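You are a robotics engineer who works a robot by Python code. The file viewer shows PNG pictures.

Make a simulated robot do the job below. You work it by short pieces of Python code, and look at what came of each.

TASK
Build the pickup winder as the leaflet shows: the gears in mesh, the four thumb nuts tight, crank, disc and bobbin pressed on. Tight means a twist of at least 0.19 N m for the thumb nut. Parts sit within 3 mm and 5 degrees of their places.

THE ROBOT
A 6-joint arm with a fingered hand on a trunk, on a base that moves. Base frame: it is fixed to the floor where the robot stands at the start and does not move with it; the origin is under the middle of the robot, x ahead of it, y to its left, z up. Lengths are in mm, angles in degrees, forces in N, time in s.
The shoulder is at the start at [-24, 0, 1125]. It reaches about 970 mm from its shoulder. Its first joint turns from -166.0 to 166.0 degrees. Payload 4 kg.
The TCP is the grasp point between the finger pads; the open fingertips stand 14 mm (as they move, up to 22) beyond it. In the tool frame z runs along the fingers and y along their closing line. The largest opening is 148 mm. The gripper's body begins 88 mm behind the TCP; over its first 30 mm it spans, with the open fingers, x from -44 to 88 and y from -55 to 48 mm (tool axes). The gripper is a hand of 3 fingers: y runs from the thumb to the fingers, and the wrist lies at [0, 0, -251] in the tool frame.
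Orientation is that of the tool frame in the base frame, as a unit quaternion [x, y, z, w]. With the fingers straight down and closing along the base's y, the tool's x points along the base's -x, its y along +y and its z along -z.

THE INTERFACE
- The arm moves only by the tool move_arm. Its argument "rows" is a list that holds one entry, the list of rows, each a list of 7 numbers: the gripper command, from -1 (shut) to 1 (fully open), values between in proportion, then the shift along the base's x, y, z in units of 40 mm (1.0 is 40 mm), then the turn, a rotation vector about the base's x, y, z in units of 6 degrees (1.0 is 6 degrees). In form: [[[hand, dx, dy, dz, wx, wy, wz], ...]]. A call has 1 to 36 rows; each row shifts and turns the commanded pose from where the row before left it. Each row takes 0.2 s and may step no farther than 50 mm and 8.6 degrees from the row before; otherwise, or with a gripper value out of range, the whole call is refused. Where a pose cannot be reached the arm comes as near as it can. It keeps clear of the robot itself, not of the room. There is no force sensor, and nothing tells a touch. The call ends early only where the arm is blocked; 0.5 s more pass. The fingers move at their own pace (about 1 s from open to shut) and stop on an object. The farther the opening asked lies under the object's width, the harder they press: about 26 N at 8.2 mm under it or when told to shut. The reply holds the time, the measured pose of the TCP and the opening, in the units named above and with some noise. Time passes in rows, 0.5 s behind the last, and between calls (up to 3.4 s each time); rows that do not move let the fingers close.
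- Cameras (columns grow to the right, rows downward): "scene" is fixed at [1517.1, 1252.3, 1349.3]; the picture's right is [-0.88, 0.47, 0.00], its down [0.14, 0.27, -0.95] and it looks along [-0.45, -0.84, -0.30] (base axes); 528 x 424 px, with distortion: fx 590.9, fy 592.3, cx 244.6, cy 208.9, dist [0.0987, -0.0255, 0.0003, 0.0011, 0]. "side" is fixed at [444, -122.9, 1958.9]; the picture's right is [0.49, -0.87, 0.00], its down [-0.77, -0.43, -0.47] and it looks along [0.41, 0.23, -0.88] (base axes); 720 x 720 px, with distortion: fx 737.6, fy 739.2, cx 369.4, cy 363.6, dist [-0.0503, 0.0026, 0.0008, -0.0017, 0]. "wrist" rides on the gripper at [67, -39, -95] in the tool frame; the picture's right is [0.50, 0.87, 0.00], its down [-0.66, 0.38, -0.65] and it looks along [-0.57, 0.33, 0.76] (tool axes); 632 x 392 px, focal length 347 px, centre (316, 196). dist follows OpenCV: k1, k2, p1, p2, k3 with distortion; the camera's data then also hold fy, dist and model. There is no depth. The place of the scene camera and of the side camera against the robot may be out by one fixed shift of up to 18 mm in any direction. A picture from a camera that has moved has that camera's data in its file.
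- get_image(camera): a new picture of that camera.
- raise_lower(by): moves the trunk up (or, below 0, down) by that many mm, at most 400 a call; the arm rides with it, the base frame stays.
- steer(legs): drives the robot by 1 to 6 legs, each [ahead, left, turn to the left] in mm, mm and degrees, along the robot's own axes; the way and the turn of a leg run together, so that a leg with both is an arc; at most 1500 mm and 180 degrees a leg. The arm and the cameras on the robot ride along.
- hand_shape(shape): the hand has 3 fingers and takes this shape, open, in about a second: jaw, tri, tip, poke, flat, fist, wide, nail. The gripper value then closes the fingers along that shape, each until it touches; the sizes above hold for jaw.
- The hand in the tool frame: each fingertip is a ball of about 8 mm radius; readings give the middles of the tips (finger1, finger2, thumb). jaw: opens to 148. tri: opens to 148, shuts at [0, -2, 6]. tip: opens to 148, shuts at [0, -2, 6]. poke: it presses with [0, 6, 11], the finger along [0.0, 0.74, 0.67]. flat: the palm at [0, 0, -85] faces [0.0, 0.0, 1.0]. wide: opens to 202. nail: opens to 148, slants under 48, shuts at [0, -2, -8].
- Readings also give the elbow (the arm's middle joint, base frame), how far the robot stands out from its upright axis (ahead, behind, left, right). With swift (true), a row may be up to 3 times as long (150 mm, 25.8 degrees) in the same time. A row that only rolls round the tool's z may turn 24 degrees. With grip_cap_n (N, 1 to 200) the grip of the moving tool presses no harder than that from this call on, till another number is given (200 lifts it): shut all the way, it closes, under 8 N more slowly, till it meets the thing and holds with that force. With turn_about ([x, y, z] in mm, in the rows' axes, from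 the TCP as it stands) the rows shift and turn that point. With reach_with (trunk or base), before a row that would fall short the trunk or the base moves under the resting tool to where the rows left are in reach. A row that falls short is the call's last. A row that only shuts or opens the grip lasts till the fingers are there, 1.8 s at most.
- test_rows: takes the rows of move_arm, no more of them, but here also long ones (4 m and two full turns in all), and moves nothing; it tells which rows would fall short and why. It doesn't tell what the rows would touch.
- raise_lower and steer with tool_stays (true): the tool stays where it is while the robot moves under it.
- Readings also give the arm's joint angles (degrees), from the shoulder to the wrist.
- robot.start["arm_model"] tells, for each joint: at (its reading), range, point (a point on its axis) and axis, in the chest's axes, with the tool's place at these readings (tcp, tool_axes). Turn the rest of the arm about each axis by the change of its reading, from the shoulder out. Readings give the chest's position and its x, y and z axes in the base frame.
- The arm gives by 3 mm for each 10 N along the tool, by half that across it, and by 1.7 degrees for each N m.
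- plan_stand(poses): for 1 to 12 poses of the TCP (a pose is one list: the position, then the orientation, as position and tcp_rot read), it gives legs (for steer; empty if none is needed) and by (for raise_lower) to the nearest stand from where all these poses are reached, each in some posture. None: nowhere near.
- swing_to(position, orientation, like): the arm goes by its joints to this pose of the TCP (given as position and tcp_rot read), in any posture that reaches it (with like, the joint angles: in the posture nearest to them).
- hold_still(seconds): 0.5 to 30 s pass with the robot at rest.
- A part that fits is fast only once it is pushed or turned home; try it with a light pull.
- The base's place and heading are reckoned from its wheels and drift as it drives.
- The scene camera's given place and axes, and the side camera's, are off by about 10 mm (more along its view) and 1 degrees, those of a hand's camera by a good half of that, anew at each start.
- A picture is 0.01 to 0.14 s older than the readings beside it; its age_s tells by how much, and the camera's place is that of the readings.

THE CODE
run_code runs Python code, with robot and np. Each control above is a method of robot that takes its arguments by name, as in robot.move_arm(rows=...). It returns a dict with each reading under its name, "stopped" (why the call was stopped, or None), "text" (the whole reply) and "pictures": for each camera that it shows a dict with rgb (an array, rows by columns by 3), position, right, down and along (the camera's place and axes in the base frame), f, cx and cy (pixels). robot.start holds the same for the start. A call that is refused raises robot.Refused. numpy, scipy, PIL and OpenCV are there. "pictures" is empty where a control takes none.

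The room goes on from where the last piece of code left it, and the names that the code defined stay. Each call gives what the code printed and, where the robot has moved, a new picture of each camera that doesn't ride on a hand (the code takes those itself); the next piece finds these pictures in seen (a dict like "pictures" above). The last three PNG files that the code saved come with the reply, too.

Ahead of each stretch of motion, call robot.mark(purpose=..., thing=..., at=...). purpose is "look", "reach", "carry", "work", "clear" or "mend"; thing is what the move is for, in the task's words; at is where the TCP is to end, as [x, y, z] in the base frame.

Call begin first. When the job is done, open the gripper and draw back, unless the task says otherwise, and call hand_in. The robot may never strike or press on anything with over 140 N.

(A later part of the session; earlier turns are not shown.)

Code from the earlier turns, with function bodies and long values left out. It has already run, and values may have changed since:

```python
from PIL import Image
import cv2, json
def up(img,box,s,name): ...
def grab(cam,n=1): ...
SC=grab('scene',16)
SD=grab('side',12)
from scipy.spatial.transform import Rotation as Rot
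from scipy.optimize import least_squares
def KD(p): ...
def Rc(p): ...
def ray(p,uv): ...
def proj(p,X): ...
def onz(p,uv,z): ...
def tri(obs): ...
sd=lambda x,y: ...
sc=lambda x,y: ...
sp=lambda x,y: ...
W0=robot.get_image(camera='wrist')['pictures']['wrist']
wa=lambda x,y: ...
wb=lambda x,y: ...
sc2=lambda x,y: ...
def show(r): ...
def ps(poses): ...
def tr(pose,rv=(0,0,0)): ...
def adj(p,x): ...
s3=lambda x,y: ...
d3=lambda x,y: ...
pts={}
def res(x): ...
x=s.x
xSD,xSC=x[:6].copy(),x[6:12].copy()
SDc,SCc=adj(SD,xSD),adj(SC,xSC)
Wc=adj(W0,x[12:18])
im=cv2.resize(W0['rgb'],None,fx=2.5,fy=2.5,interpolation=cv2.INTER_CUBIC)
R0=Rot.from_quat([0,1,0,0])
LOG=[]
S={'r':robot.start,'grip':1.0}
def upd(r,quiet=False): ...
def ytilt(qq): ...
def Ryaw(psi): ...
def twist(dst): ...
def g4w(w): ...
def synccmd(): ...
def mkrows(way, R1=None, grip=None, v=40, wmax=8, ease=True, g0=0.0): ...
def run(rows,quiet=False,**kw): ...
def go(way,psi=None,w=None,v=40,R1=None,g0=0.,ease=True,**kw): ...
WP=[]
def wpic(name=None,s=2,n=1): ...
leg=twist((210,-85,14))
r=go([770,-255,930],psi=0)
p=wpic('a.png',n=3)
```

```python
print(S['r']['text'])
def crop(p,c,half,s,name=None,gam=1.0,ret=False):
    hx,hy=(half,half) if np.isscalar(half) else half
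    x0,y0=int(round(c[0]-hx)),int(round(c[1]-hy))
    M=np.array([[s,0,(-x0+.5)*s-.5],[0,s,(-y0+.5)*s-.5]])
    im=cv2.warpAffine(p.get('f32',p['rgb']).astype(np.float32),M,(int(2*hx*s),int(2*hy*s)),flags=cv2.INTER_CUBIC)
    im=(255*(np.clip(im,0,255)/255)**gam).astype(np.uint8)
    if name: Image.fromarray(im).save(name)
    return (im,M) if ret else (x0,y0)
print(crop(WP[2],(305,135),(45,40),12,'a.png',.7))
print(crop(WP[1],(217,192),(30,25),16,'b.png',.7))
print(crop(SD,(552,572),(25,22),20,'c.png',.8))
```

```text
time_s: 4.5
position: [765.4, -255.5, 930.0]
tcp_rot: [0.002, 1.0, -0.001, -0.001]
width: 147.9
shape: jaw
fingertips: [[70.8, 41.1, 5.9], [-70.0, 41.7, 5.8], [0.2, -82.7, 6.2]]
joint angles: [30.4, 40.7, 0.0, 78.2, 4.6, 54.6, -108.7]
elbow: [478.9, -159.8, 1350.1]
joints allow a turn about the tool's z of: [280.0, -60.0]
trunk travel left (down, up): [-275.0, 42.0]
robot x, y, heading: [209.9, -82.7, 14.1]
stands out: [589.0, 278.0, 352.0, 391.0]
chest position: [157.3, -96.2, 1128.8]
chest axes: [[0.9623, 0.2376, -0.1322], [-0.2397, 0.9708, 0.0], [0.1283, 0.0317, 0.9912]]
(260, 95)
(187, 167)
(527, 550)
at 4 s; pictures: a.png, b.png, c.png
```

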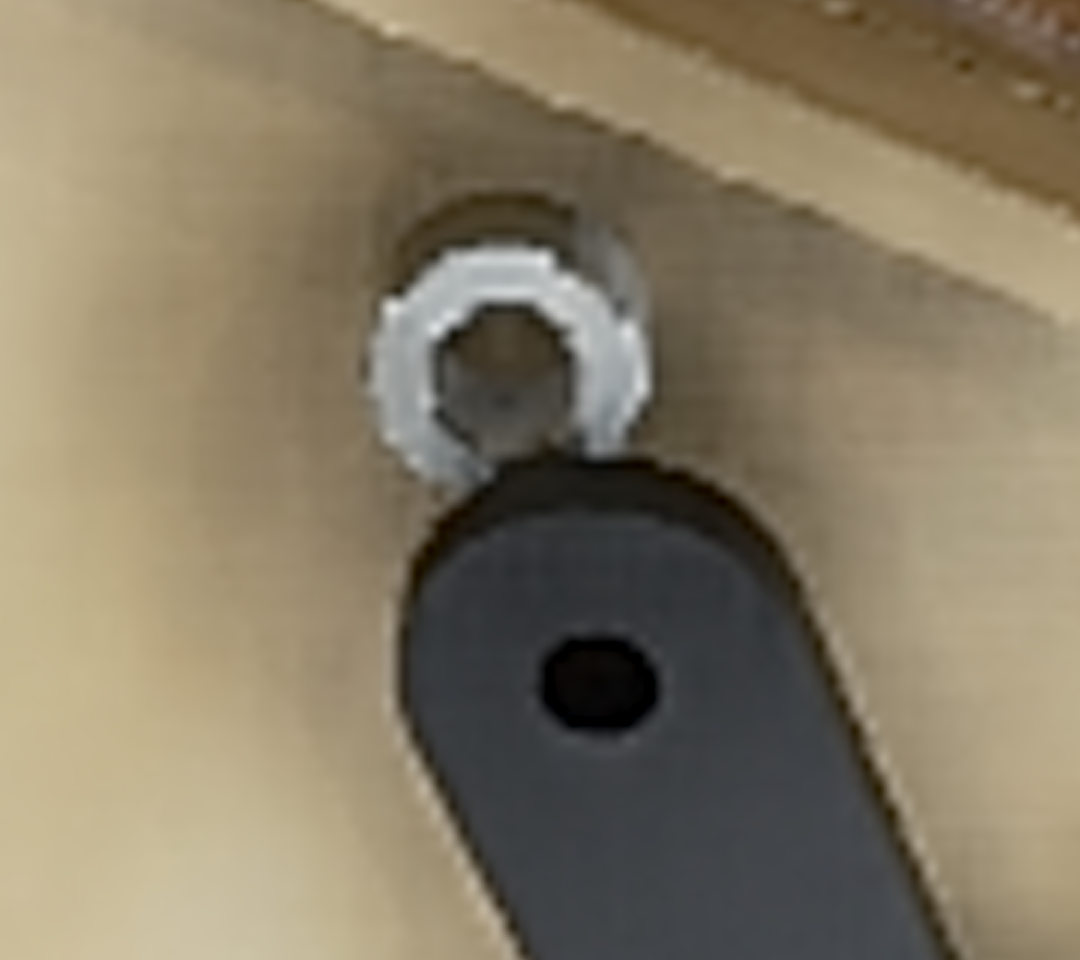

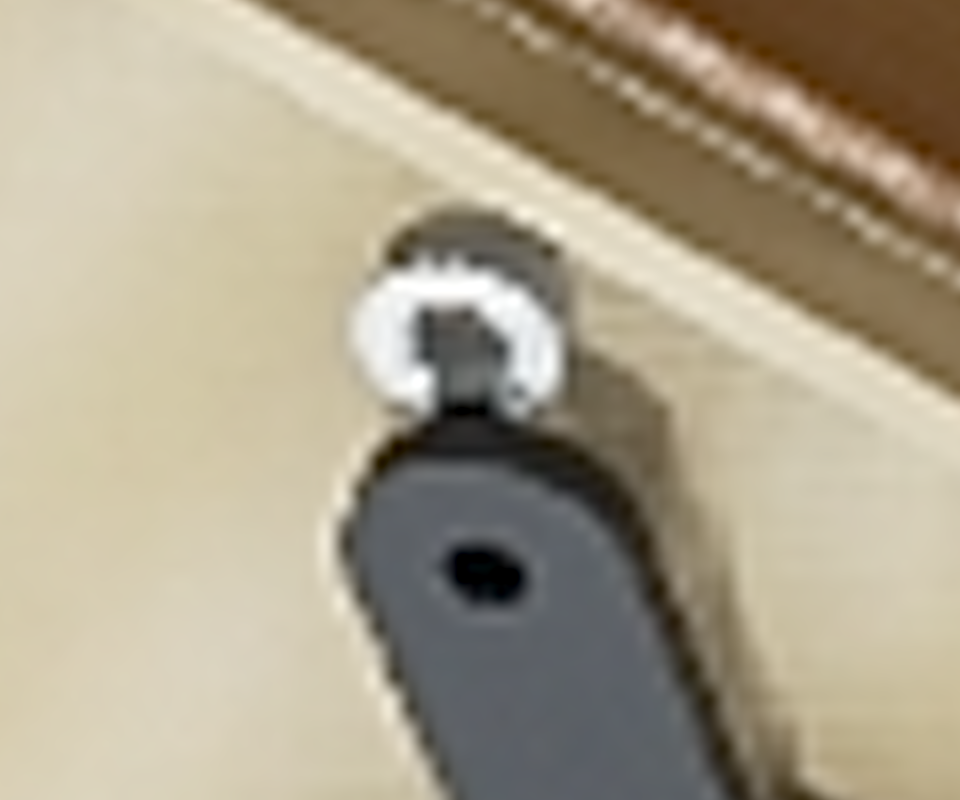

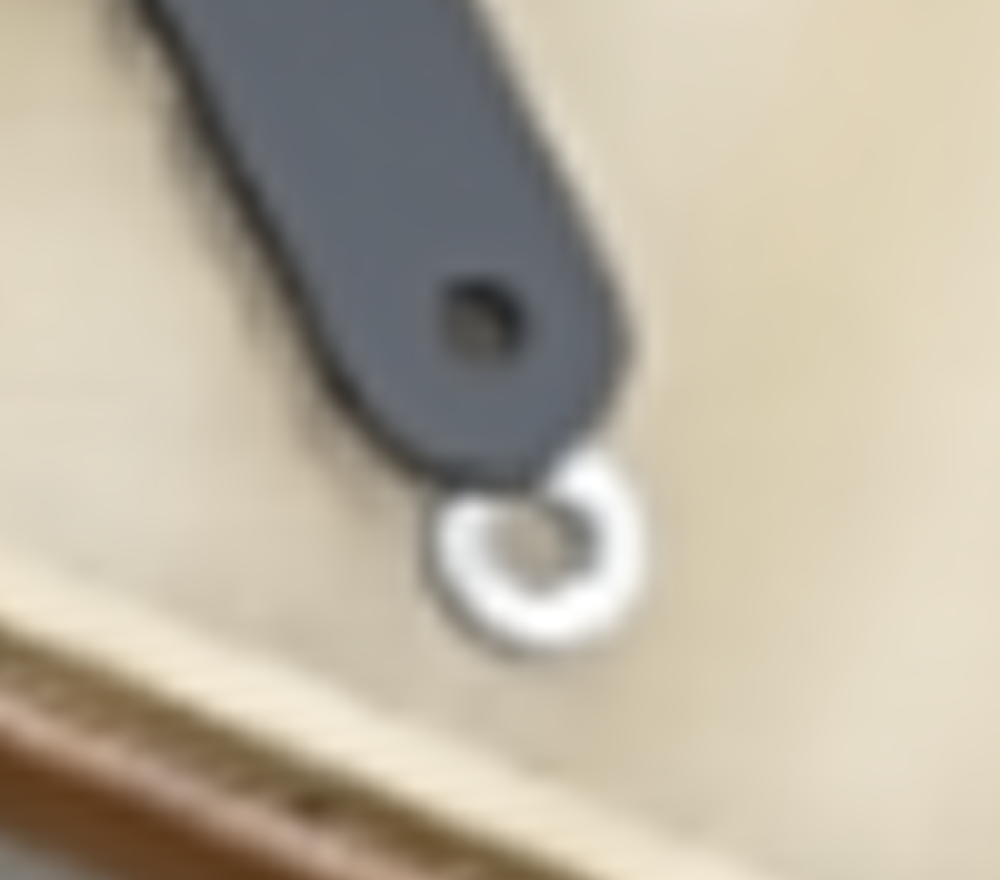

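```python
from scipy.ndimage import map_coordinates
from scipy.sparse import lil_matrix
def fproj(p,X):
    X=np.array(X,float); c=(X-p['position'])@Rc(p).T; x_=c[...,0]/c[...,2]; y_=c[...,1]/c[...,2]
    if 'dist' in p:
        k1,k2,p1,p2,k3=p['dist']; r2=x_*x_+y_*y_; d=1+k1*r2+k2*r2*r2
        x_,y_=x_*d+2*p1*x_*y_+p2*(r2+2*x_*x_),y_*d+p1*(r2+2*y_*y_)+2*p2*x_*y_
    return np.stack([p['f']*x_+p['cx'],p.get('fy',p['f'])*y_+p['cy']],-1)
def ortho(M):
    U,_,Vt=np.linalg.svd(M); return U@Vt
def wcam(p,he,dp=np.zeros(6),st=np.zeros(3),piv=np.array([800,0,0.])):
    # he: mount correction in camera axes (3 mm, 3 deg); dp: picture's own pose error; st: stand offset dx,dy,dth
    R=ortho(Rc(p).T); pos=np.array(p['position'],float)+R@he[:3]; R=R@Rot.from_rotvec(he[3:6],degrees=True).as_matrix()
    pos=pos+dp[:3]; R=Rot.from_rotvec(dp[3:],degrees=True).as_matrix()@R
    Z=Rot.from_euler('z',st[2],degrees=True).as_matrix(); pos=Z@(pos-piv)+piv+np.r_[st[:2],0]; R=Z@R
    o=dict(p); o.update(position=pos,right=R[:,0],down=R[:,1],along=R[:,2]); return o
h=lambda x,y:(x/2-.25,y/2-.25)
h=lambda x,y:((x+.5)/2-.5,(y+.5)/2-.5)
OB={}
ren={'bridge hole':'bF','bridge hole2':'bN','nut y':'nut1'}
for n,d in pts.items():
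    OB[ren.get(n,n)]={(0 if c=='W' else c):uv for c,uv in d.items()}
for n in('tabc','cartleg','cartc'): OB.pop(n)
def add(i,d):
    for n,uv in d.items(): OB.setdefault(n,{})[i]=uv
add(1,{k:h(*v) for k,v in {'wash2':(431,376),'bNR':(434,406),'bN':(451,461),'bNL':(529,477),'bs1':(413,485),'bs2':(378,506),'bF':(346,525),'bFR':(273,513),'bFL':(368,566),'nut1':(605,482),'green':(584,582),'orange':(515,643),'tray near R':(354,310),'wash1':(205,570),'red top':(246,655),'nut3':(355,604),'nut2':(444,601),'blue':(567,671),'post d':(474,678),'post b':(443,701),'post c':(526,696),'post a':(494,718),'pink':(546,676),'purple top':(474,701)}.items()})
add(2,{k:h(*v) for k,v in {'wash2':(604,251),'bNR':(619,303),'bN':(657,413),'bNL':(797,413),'bs1':(597,468),'bs2':(546,514),'bF':(501,554),'bFR':(394,553),'bFL':(541,610),'nut1':(931,406),'green':(894,589),'orange':(784,696),'tray near R':(441,131),'wash1':(326,648),'red top':(396,772),'nut3':(533,669),'blue':(868,728),'post d':(726,753),'post c':(805,769),'pink':(821,733),'crank ring':(1005,576)}.items()})
add('SD',{k:sd(*v) for k,v in {'bNR':(684,984),'bNL':(497,854),'bs1':(684,770),'bs2':(734,690),'bFR':(910,609),'bFL':(733,494),'nut2':(568,427)}.items()})
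add(0,{k:wb(*v) for k,v in {'bNR':(452,244),'bNL':(711,335),'bs1':(482,377),'bs2':(430,421),'nut2':(657,574)}.items()})
OB['tray near R']['SD']=sd(832,1148); OB['tray near R'][0]=wb(226,104)
for n in('tray far R','traycorner far L'): OB.pop(n)
CAL=dict(he=np.zeros(6),SD=xSD,SC=xSC,st={},dp={})
def getcam(i,cal=None):
    cal=cal or CAL
    if i=='SD': return adj(SD,cal['SD'])
    if i=='SC': return adj(SC,cal['SC'])
    p=WP[i]; return wcam(p,cal['he'],cal['dp'].get(i,np.zeros(6)),cal['st'].get(p['stand'],np.zeros(3)))
PT={}
def BA(extra=None,sig={},verbose=True):
    ids=sorted({c for d in OB.values() for c in d if not isinstance(c,str)}); sts=sorted({WP[i]['stand'] for i in ids}-{1})
    names=[n for n in OB if len(OB[n])>1]
    X0=np.array([PT[n] if n in PT else tri([(getcam(c),uv) for c,uv in OB[n].items()])[0] for n in names])
    x0=np.r_[CAL['he'],CAL['SD'],CAL['SC'],np.concatenate([CAL['st'].get(s,np.zeros(3)) for s in sts]),np.concatenate([CAL['dp'].get(i,np.zeros(6)) for i in ids]),X0.ravel()]
    cams=['SD','SC']+ids
    ob={c:([j for j,n in enumerate(names) if c in OB[n]],np.array([OB[n][c] for n in names if c in OB[n]])) for c in cams}
    def un(x):
        k=18; cal=dict(he=x[:6],SD=x[6:12],SC=x[12:18],st=dict(CAL['st']),dp=dict(CAL['dp']))
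        for s in sts: cal['st'][s]=x[k:k+3]; k+=3
        for i in ids: cal['dp'][i]=x[k:k+6]; k+=6
        return cal,x[k:].reshape(-1,3)
    def res(x):
        cal,X=un(x); r=[]
        for c in cams:
            j,uv=ob[c]
            if len(j): r.append(((fproj(getcam(c,cal),X[j])-uv)/sig.get(c,.5)).ravel())
        r+=[cal['he'][:3]/4,cal['he'][3:]/.4,cal['SD'][:3]/12,cal['SD'][3:]/.7,cal['SC'][:3]/12,cal['SC'][3:]/.8]
        r+=[cal['st'][s]/[10,10,1] for s in sts]+[cal['dp'][i]/[.6,.6,.6,.1,.1,.1] for i in ids]
        if extra: r.append(np.array(extra(dict(zip(names,X)),cal)).ravel())
        return np.concatenate(r)
    s=least_squares(res,x0,loss='soft_l1',max_nfev=40); cal,X=un(s.x); CAL.update(cal); PT.update(dict(zip(names,X)))
    if verbose:
        print('he',cal['he'],'SD',cal['SD'],'SC',cal['SC'],'st',cal['st'])
        for c in cams:
            j,uv=ob[c]
            if len(j):
                e=np.linalg.norm(fproj(getcam(c),X[j])-uv,axis=1); print(c,'rms %.2f'%np.sqrt(np.mean(e**2)),'worst',names[j[e.argmax()]],'%.1f'%e.max(),cal['dp'].get(c,''))
    return s
def ex(g,cal): return [(g['bin'][2]-4)/4]+[(g[a][2]-g['cnr'][2])/.3 for a in('cfr','cnl','cfl')]+[(g[a][2]-g['post a'][2])/.3 for a in('post b','post c','post d')]
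s=BA(ex)
for n in PT: print(n,PT[n])
```

```text
he [-1.02 -2.35 -3.99  0.29 -0.49  0.07] SD [14.16  8.02 12.   -0.26  0.39 -0.02] SC [-2.47 -8.4  12.7  -0.09  1.04  0.74] st {0: array([2.89, 4.35, 0.12])}
SD rms 0.53 worst tray near R 2.8 
SC rms 0.44 worst tray near R 1.2 
0 rms 0.46 worst cfr 1.1 [ 0.01  0.01 -0.15  0.04 -0.02  0.  ]
1 rms 0.47 worst bFL 0.9 [ 0.27 -0.13  0.05 -0.11 -0.06 -0.05]
2 rms 0.42 worst wash1 0.9 [-0.31  0.11  0.11  0.03  0.08  0.03]
tray near R [ 786.12 -311.57  820.91]
red top [1085.91 -218.05  881.4 ]
purple top [1108.04    1.7   835.77]
post a [1078.73    9.24  858.  ]
post b [1083.07  -44.07  858.02]
post c [1024.59    4.72  857.95]
post d [1029.3   -48.72  857.99]
pink [1033.32   31.49  826.98]
blue [974.76  11.11 851.17]
orange [972.24 -49.02 848.74]
green [877.8  -55.02 838.72]
wash1 [1110.66 -271.22  815.44]
teal pin [1079.18  -94.01  832.86]
crank knob [900.26  10.36 839.84]
crank ring [859.98   7.61 821.34]
nut1 [ 794.45 -107.84  821.75]
nut3 [1062.67 -158.5   820.17]
bF [ 973.07 -216.45  817.2 ]
bN [ 848.89 -200.85  824.49]
stamp [1022.25  151.43  874.43]
wash2 [ 799.59 -250.54  817.71]
cnr [551.48 167.47 814.84]
cfr [667.35 176.8  814.81]
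snr [566.31 187.93 877.27]
sfr [650.79 193.19 879.88]
a4 [606.28 224.94 869.47]
cnl [535.11 398.73 814.86]
cfl [649.68 405.7  814.82]
snl [552.57 381.6  878.38]
bin [ 618.92 -128.49    0.26]
leaftopR [ 710.97  522.54 1068.17]
leaftopL [ 768.82  114.45 1067.29]
bNR [ 809.67 -239.05  827.82]
bNL [ 820.73 -154.6   827.08]
bs1 [ 889.89 -206.11  822.82]
bs2 [ 931.35 -211.2   820.14]
bFR [1001.29 -262.68  815.36]
bFL [1011.97 -177.44  815.18]
nut2 [1004.77 -105.21  819.18]
at 4 s; pictures: none, as the robot has not moved
```

```python
def topview(c,box,z,s,name=None,gam=.8,grid=10):
    p=getcam(c) if not isinstance(c,dict) else c
    x0,x1,y0,y1=box
    # picture: up = +x, left = +y
    xs=x1-(np.arange(int((x1-x0)*s))+.5)/s; ys=y1-(np.arange(int((y1-y0)*s))+.5)/s
    X=np.stack(np.broadcast_arrays(xs[:,None],ys[None,:],z),-1); uv=fproj(p,X).astype(np.float32)
    im=cv2.remap(p.get('f32',p['rgb']).astype(np.float32),uv[...,0],uv[...,1],cv2.INTER_CUBIC)
    im=np.ascontiguousarray((255*(np.clip(im,0,255)/255)**gam).astype(np.uint8))
    if grid:
        for xx in np.arange(np.ceil(x0/grid)*grid,x1,grid):
            for yy in np.arange(np.ceil(y0/grid)*grid,y1,grid): cv2.circle(im,(int((y1-yy)*s),int((x1-xx)*s)),1,(255,0,0),-1)
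            cv2.putText(im,str(int(xx)),(0,int((x1-xx)*s)),0,.45,(255,255,0),1)
        for yy in np.arange(np.ceil(y0/grid)*grid,y1,grid): cv2.putText(im,str(int(yy)),(int((y1-yy)*s)-15,12),0,.45,(255,255,0),1)
    if name: Image.fromarray(im).save(name)
    return im
topview(2,(765,855,-320,-200),821,9,'a.png')
topview('SD',(765,855,-320,-200),821,9,'b.png')
topview('SD',(750,1160,-325,65),821,3,'c.png',grid=20);
```

```text
at 4 s; pictures: a.png, b.png, c.png
```

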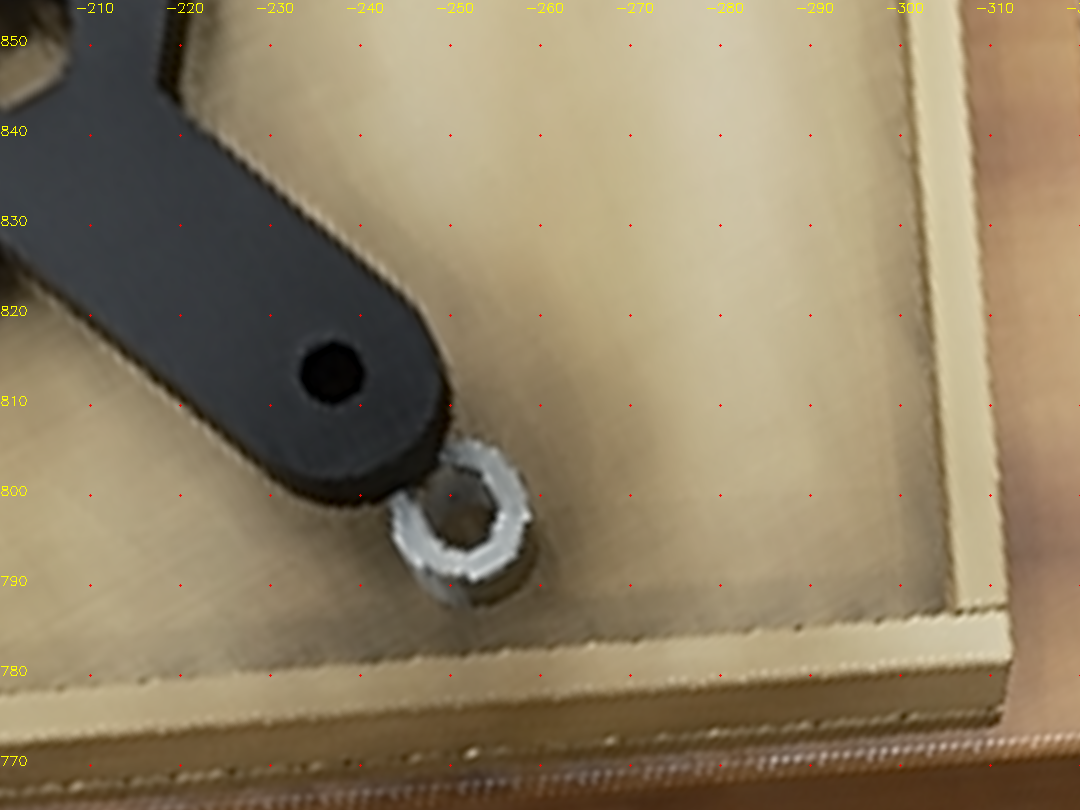

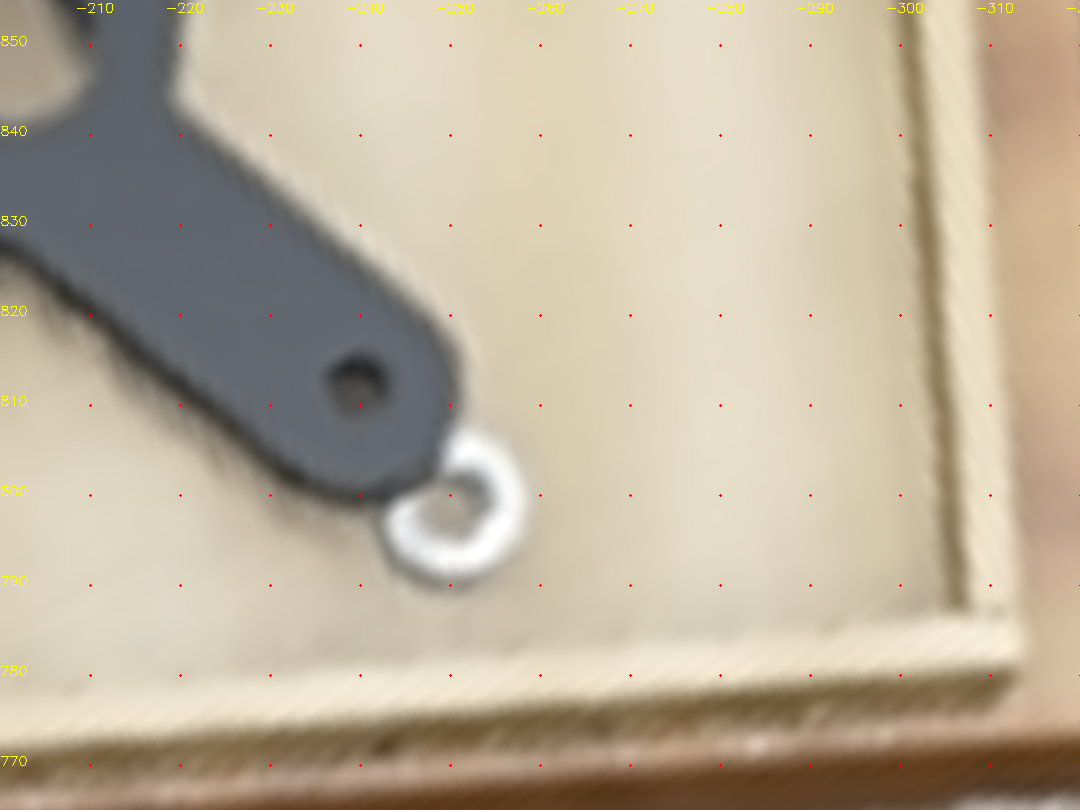

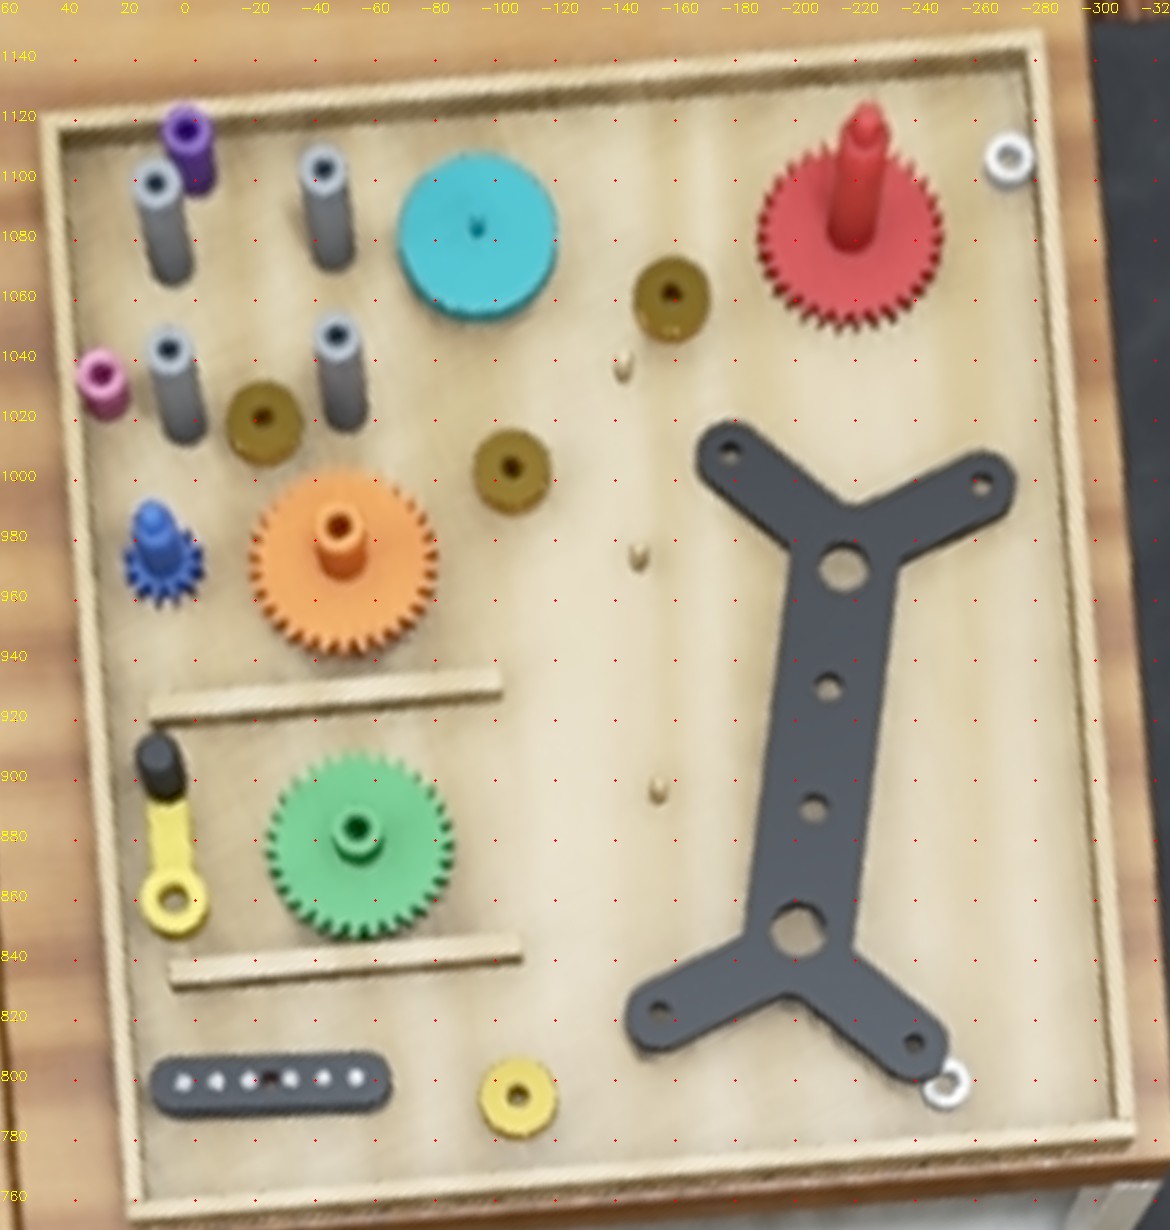

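```python
for p in WP:
    Rt=Rot.from_quat(p['r']['tcp_rot']).as_matrix(); t=np.array(p['r']['position'])
    print(Rt.T@(p['position']-t), np.round(Rt.T@Rc(p).T,4).T.tolist())
Rt=np.mean([Rot.from_quat(p['r']['tcp_rot']).as_matrix().T@Rc(p).T for p in WP],0); RTC=ortho(Rt)
TTC=np.mean([Rot.from_quat(p['r']['tcp_rot']).as_matrix().T@(p['position']-np.array(p['r']['position'])) for p in WP],0); print(TTC)
def toolcam(he=None):
    he=CAL['he'] if he is None else he
    return wcam(dict(position=TTC,right=RTC[:,0],down=RTC[:,1],along=RTC[:,2],f=346.7,cx=316.,cy=196.),he)
def ballsil(cam,c,r,n=60):
    d=np.array(c)-cam['position']; L=np.linalg.norm(d); d=d/L; a=np.cross(d,[0,0,1.]); a/=np.linalg.norm(a); b=np.cross(d,a)
    t=np.linspace(0,2*np.pi,n); rr=r*np.sqrt(1-(r/L)**2); return np.array(c)-d*r*r/L+rr*(np.outer(np.cos(t),a)+np.outer(np.sin(t),b))
def draw(im,M,uv,col=(255,0,0),dots=False):
    u=(np.atleast_2d(uv)@M[:,:2].T+M[:,2])
    if dots:
        for a in u: cv2.circle(im,(int(round(a[0])),int(round(a[1]))),1,col,-1)
    else: cv2.polylines(im,[np.round(u*16).astype(np.int32)],False,col,1,cv2.LINE_AA,4)
tc=toolcam(); print(tc['position'])
ims=[]
for tip in S['r']['fingertips']:
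    c=fproj(tc,tip); im,M=crop(WP[2],c+[0,15],(65,65),5,gam=.6,ret=True)
    draw(im,M,fproj(tc,ballsil(tc,tip,8))); draw(im,M,fproj(toolcam(np.zeros(6)),ballsil(toolcam(np.zeros(6)),tip,8)),(0,255,0)); ims.append(im)
Image.fromarray(np.hstack(ims)).save('a.png')
sc_=grab('scene',4); crop(sc_,(240,160),(40,40),12,'b.png')
```

```text
[ 68.  -38.5 -94.3] [[0.5008, 0.8656, -0.0005], [-0.6554, 0.3789, -0.6534], [-0.5654, 0.3275, 0.757]]
[ 69.13 -37.91 -92.9 ] [[0.4998, 0.8662, -0.0003], [-0.6556, 0.378, -0.6537], [-0.566, 0.3268, 0.7568]]
[ 67.83 -39.66 -94.49] [[0.4986, 0.8668, -0.0005], [-0.6552, 0.3765, -0.655], [-0.5675, 0.3269, 0.7556]]
[ 68.32 -38.69 -93.9 ]
[ 71.61 -41.77 -95.38]
at 4 s; pictures: a.png, b.png
```

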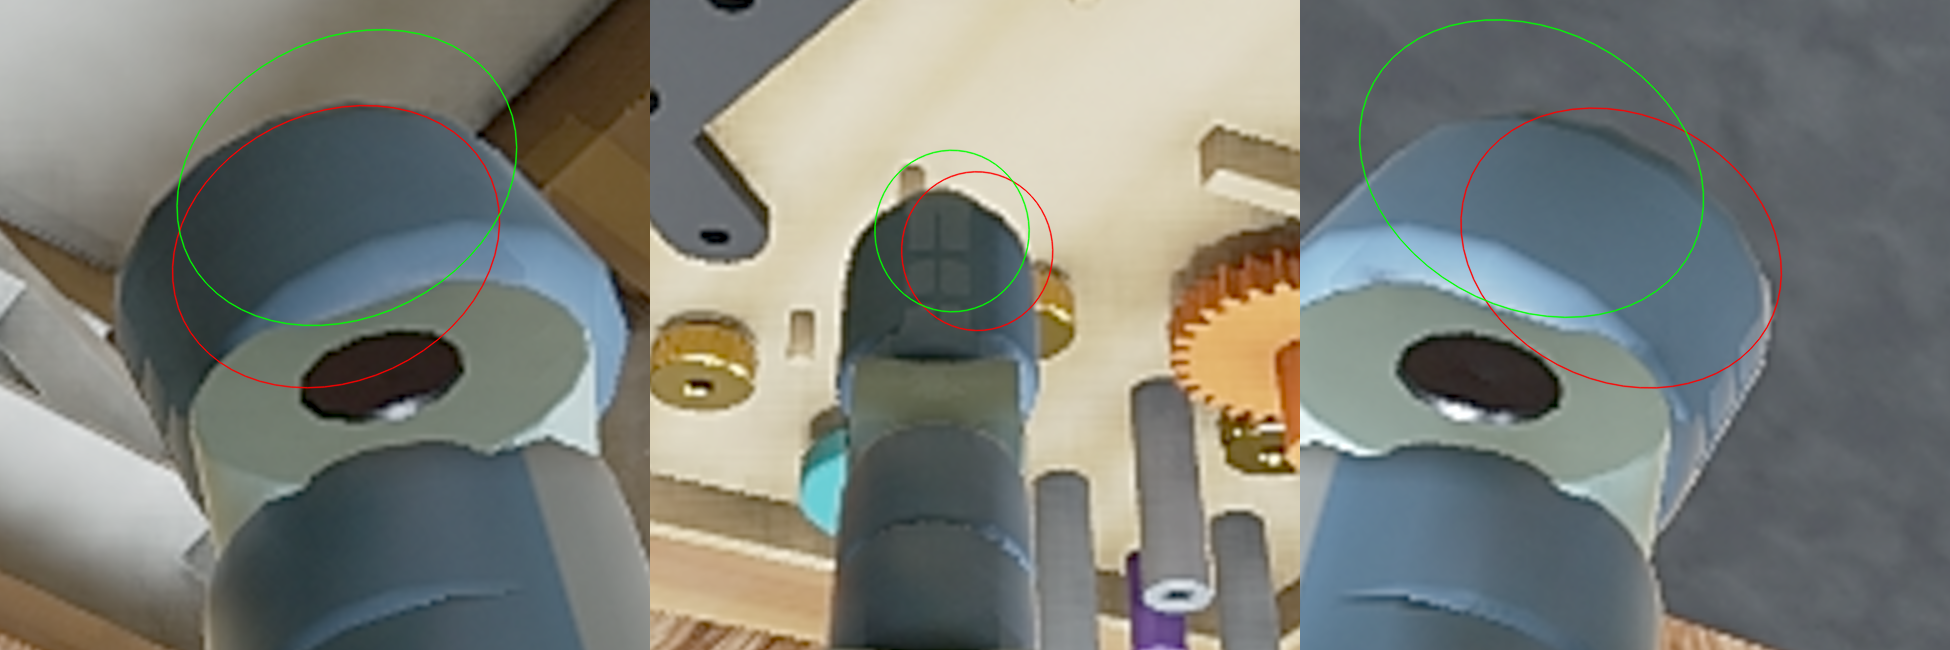

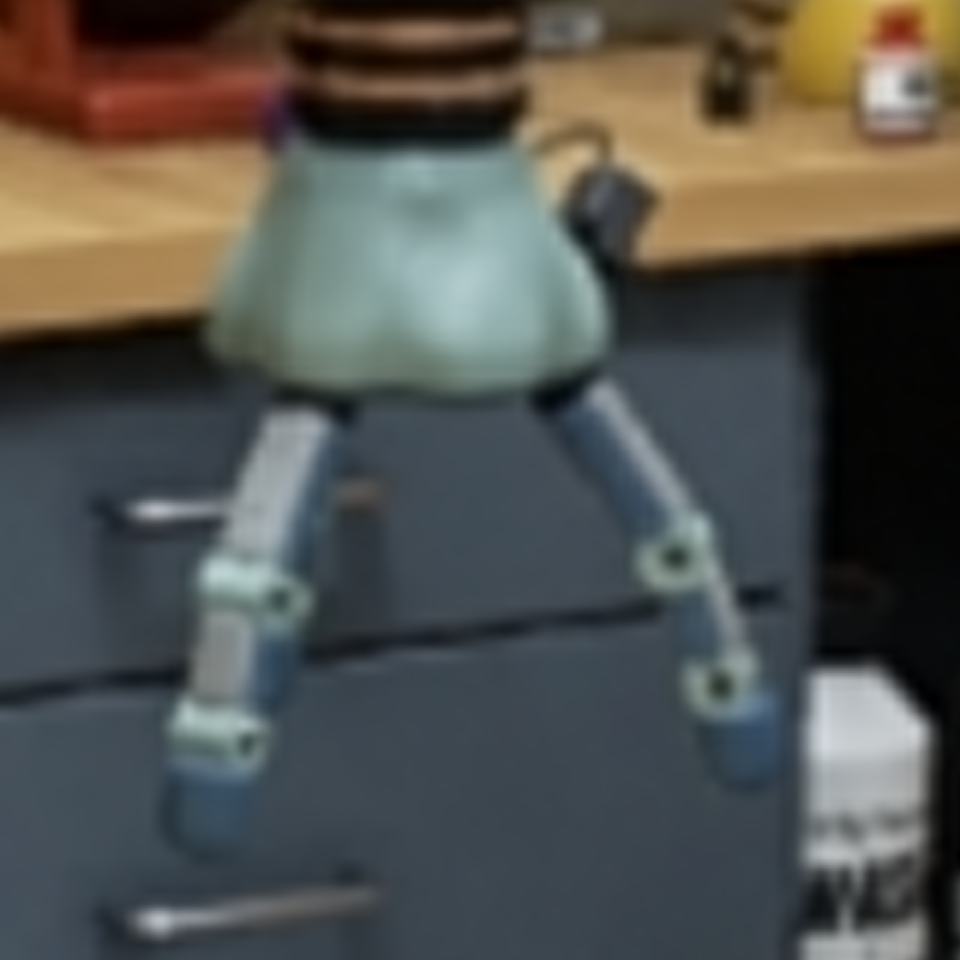

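```python
for i in range(4):
    r=robot.get_image(camera='wrist'); p=r['pictures']['wrist']; print(r['text'],r['taken'],p['position'],p['age_s'],np.abs(p['rgb']-WP[2]['f32']).mean())
print(S['cp'])
```

```text
taken  [ 697.6 -294.7 1024.7] 0.036 1.8219241
taken  [ 697.6 -294.7 1024.7] 0.036 3.0098248
taken  [ 697.6 -294.7 1024.7] 0.036 1.568686
taken  [ 697.6 -294.7 1024.7] 0.036 4.898239
[ 770. -255.  930.]
at 4 s; pictures: none, as the robot has not moved
```

```python
def camtcp(p):
    Rt=ortho(Rc(p).T)@RTC.T; return p['position']-Rt@np.array([67.2,-38.8,-94.8]), ytilt(Rot.from_matrix(Rt).as_quat())
for p in WP: print(camtcp(p),p['r']['position'])
S['cp']=camtcp(WP[2])[0]
robot.mark(purpose='reach',thing='white spacer',at=[755,-268,868])
r=go([755,-268,868],psi=-20,w=74); print(r['fingertips'])
p=wpic('a.png',n=4); print(camtcp(p))
```

```text
(array([ 299.68, -285.75, 1059.74]), array([ 0.07, -0.02,  0.04])) [300.6, -286.1, 1060.3]
(array([ 568.29, -288.83, 1059.37]), array([13.9 , -0.02,  0.01])) [570.4, -289.2, 1061.3]
(array([ 764.91, -256.38,  929.79]), array([-0.3 , -0.07,  0.05])) [765.4, -255.5, 930.0]
t 5.8 pos [756.6, -266.7, 868.0] yaw/tilt [-20.28  -0.13  -0.09] w 84.6 j [31.2, 45.5, 0.0, 80.7, 5.2, 47.2, -90.4] base [209.9, -82.7, 14.1]  
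[[40.8, 23.8, 5.6], [-41.7, 24.3, 6.4], [-0.2, -51.8, 5.9]]
pic 3
(array([ 757.58, -265.79,  868.17]), array([-20.26,  -0.13,  -0.  ]))
at 6 s; pictures: scene, side, a.png
```

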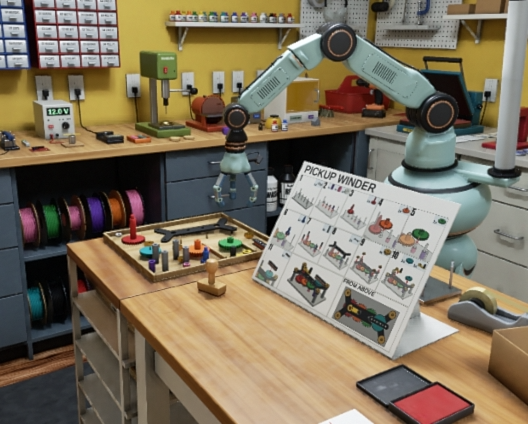

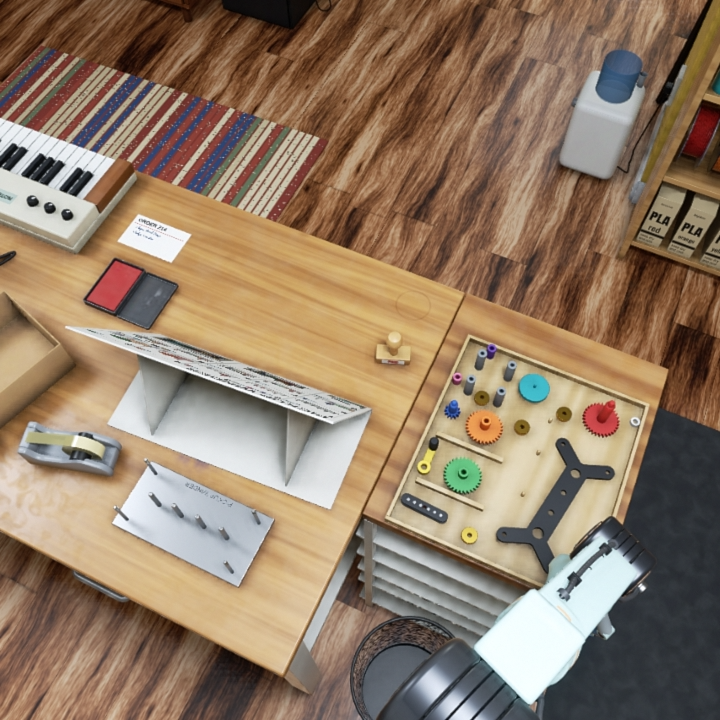

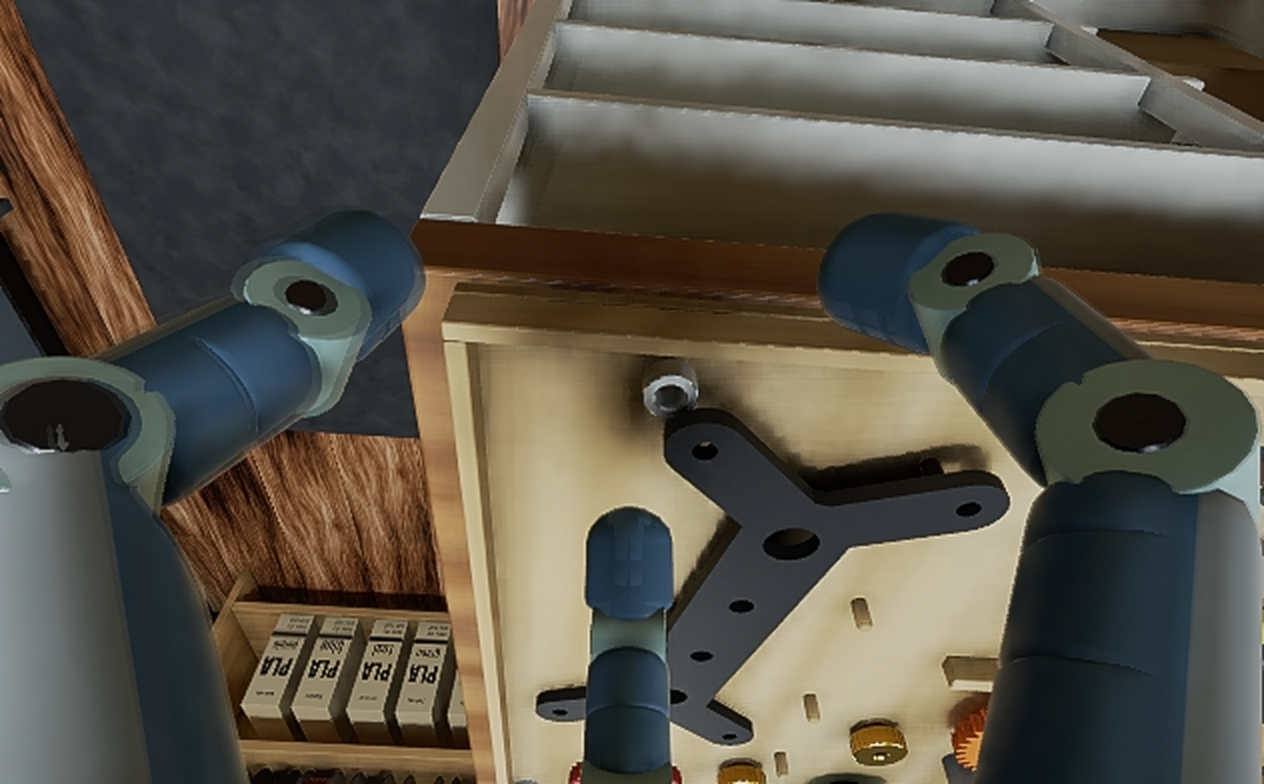

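```python
p=robot.get_image(camera='wrist')['pictures']['wrist']; print(camtcp(p),np.abs(p['rgb']-WP[3]['f32']).mean())
def settle(t=.5,quiet=False): return upd(robot.hold_still(seconds=t),quiet)
r=settle(); print(r['fingertips'])
p=wpic('a.png',n=4); print(camtcp(p))
```

```text
(array([ 757.58, -265.79,  868.17]), array([-20.26,  -0.13,  -0.  ])) 1.7404717
t 6.4 pos [756.7, -266.7, 868.1] yaw/tilt [-20.28  -0.13  -0.09] w 70.6 j [31.2, 45.5, 0.0, 80.8, 5.2, 47.2, -90.5] base [209.9, -82.7, 14.1]  
[[36.2, 20.8, 4.5], [-36.1, 20.4, 5.2], [-0.4, -43.4, 5.6]]
pic 4
(array([ 757.59, -265.73,  868.28]), array([-20.21,  -0.14,  -0.01]))
at 6 s; pictures: scene, side, a.png
```

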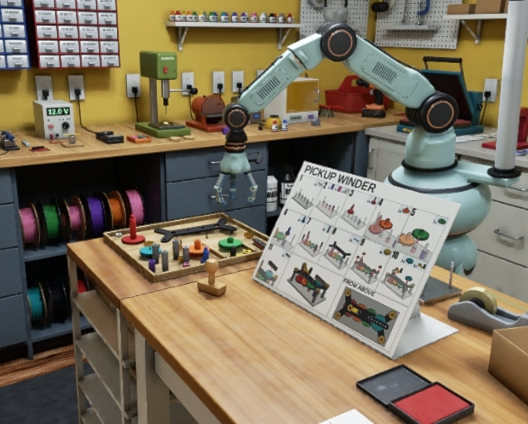

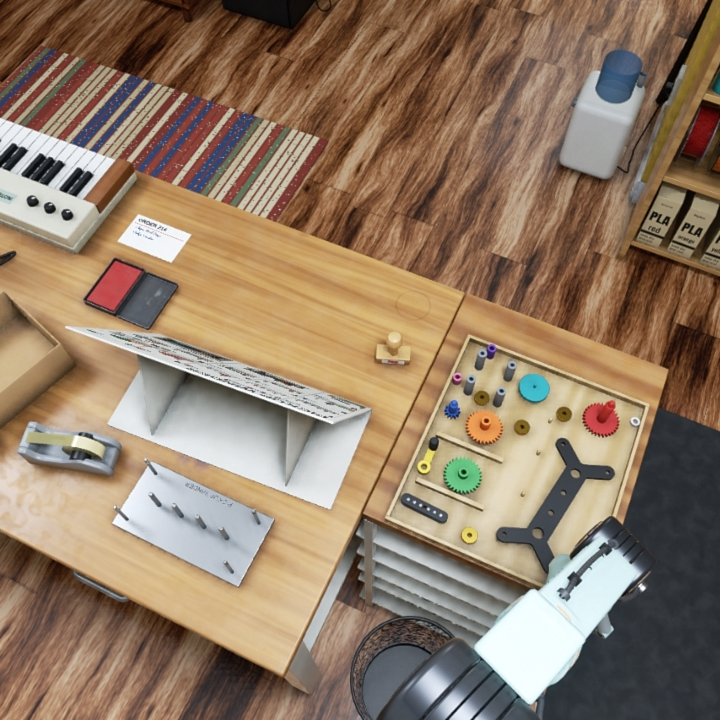

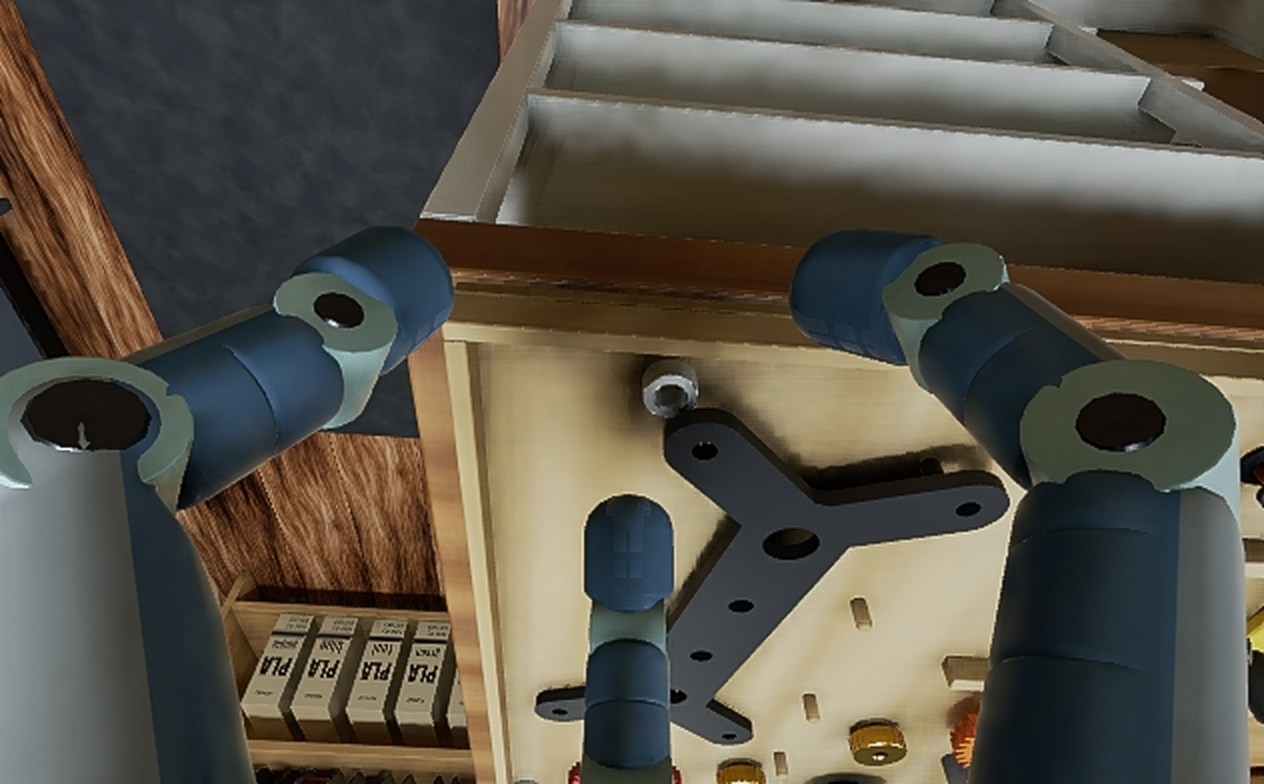

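```python
OB.pop('tray near R'); PT.pop('tray near R')
add(4,{k:h(*v) for k,v in {'wash2':(669,396),'bNR':(704,451),'bN':(791,544),'bNL':(968,509),'bs1':(741,606),'bs2':(701,657),'bFR':(560,711),'bFL':(729,737),'nut2':(880,752)}.items()})
s=BA(ex); print(PT['wash2'],PT['bNR'])
tc=toolcam(); print(tc['position'])
def showtips(p,name,half=45,s=7):
    ims=[]; tc=toolcam()
    for tip in p['r']['fingertips']:
        c=fproj(tc,tip); im,M=crop(p,c,(half,half),s,gam=.6,ret=True)
        draw(im,M,fproj(tc,ballsil(tc,tip,8))); draw(im,M,fproj(toolcam(np.zeros(6)),ballsil(toolcam(np.zeros(6)),tip,8)),(0,255,0)); ims.append(im)
    Image.fromarray(np.hstack(ims)).save(name)
showtips(WP[4],'a.png'); showtips(WP[2],'b.png',60,5)
```

```text
he [-1.5  -3.11 -4.53  0.25 -0.48 -0.02] SD [13.65  6.72 13.04 -0.26  0.41  0.05] SC [-0.87 -8.64 11.2  -0.16  1.11  0.66] st {0: array([2.25, 3.48, 0.11])}
SD rms 0.27 worst pink 0.7 
SC rms 0.37 worst green 0.8 
0 rms 0.41 worst cfr 1.1 [ 0.01  0.01 -0.17  0.07 -0.04  0.  ]
1 rms 0.51 worst bFL 1.2 [ 0.22 -0.1  -0.02 -0.1  -0.06 -0.06]
2 rms 0.42 worst wash1 1.0 [-0.17  0.06  0.27  0.04  0.06  0.05]
4 rms 0.26 worst bFR 0.6 [-0.07  0.03 -0.05 -0.03  0.03 -0.01]
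[ 799.08 -251.5   818.34] [ 809.19 -239.91  828.07]
[ 72.18 -42.65 -95.29]
at 6 s; pictures: a.png, b.png
```

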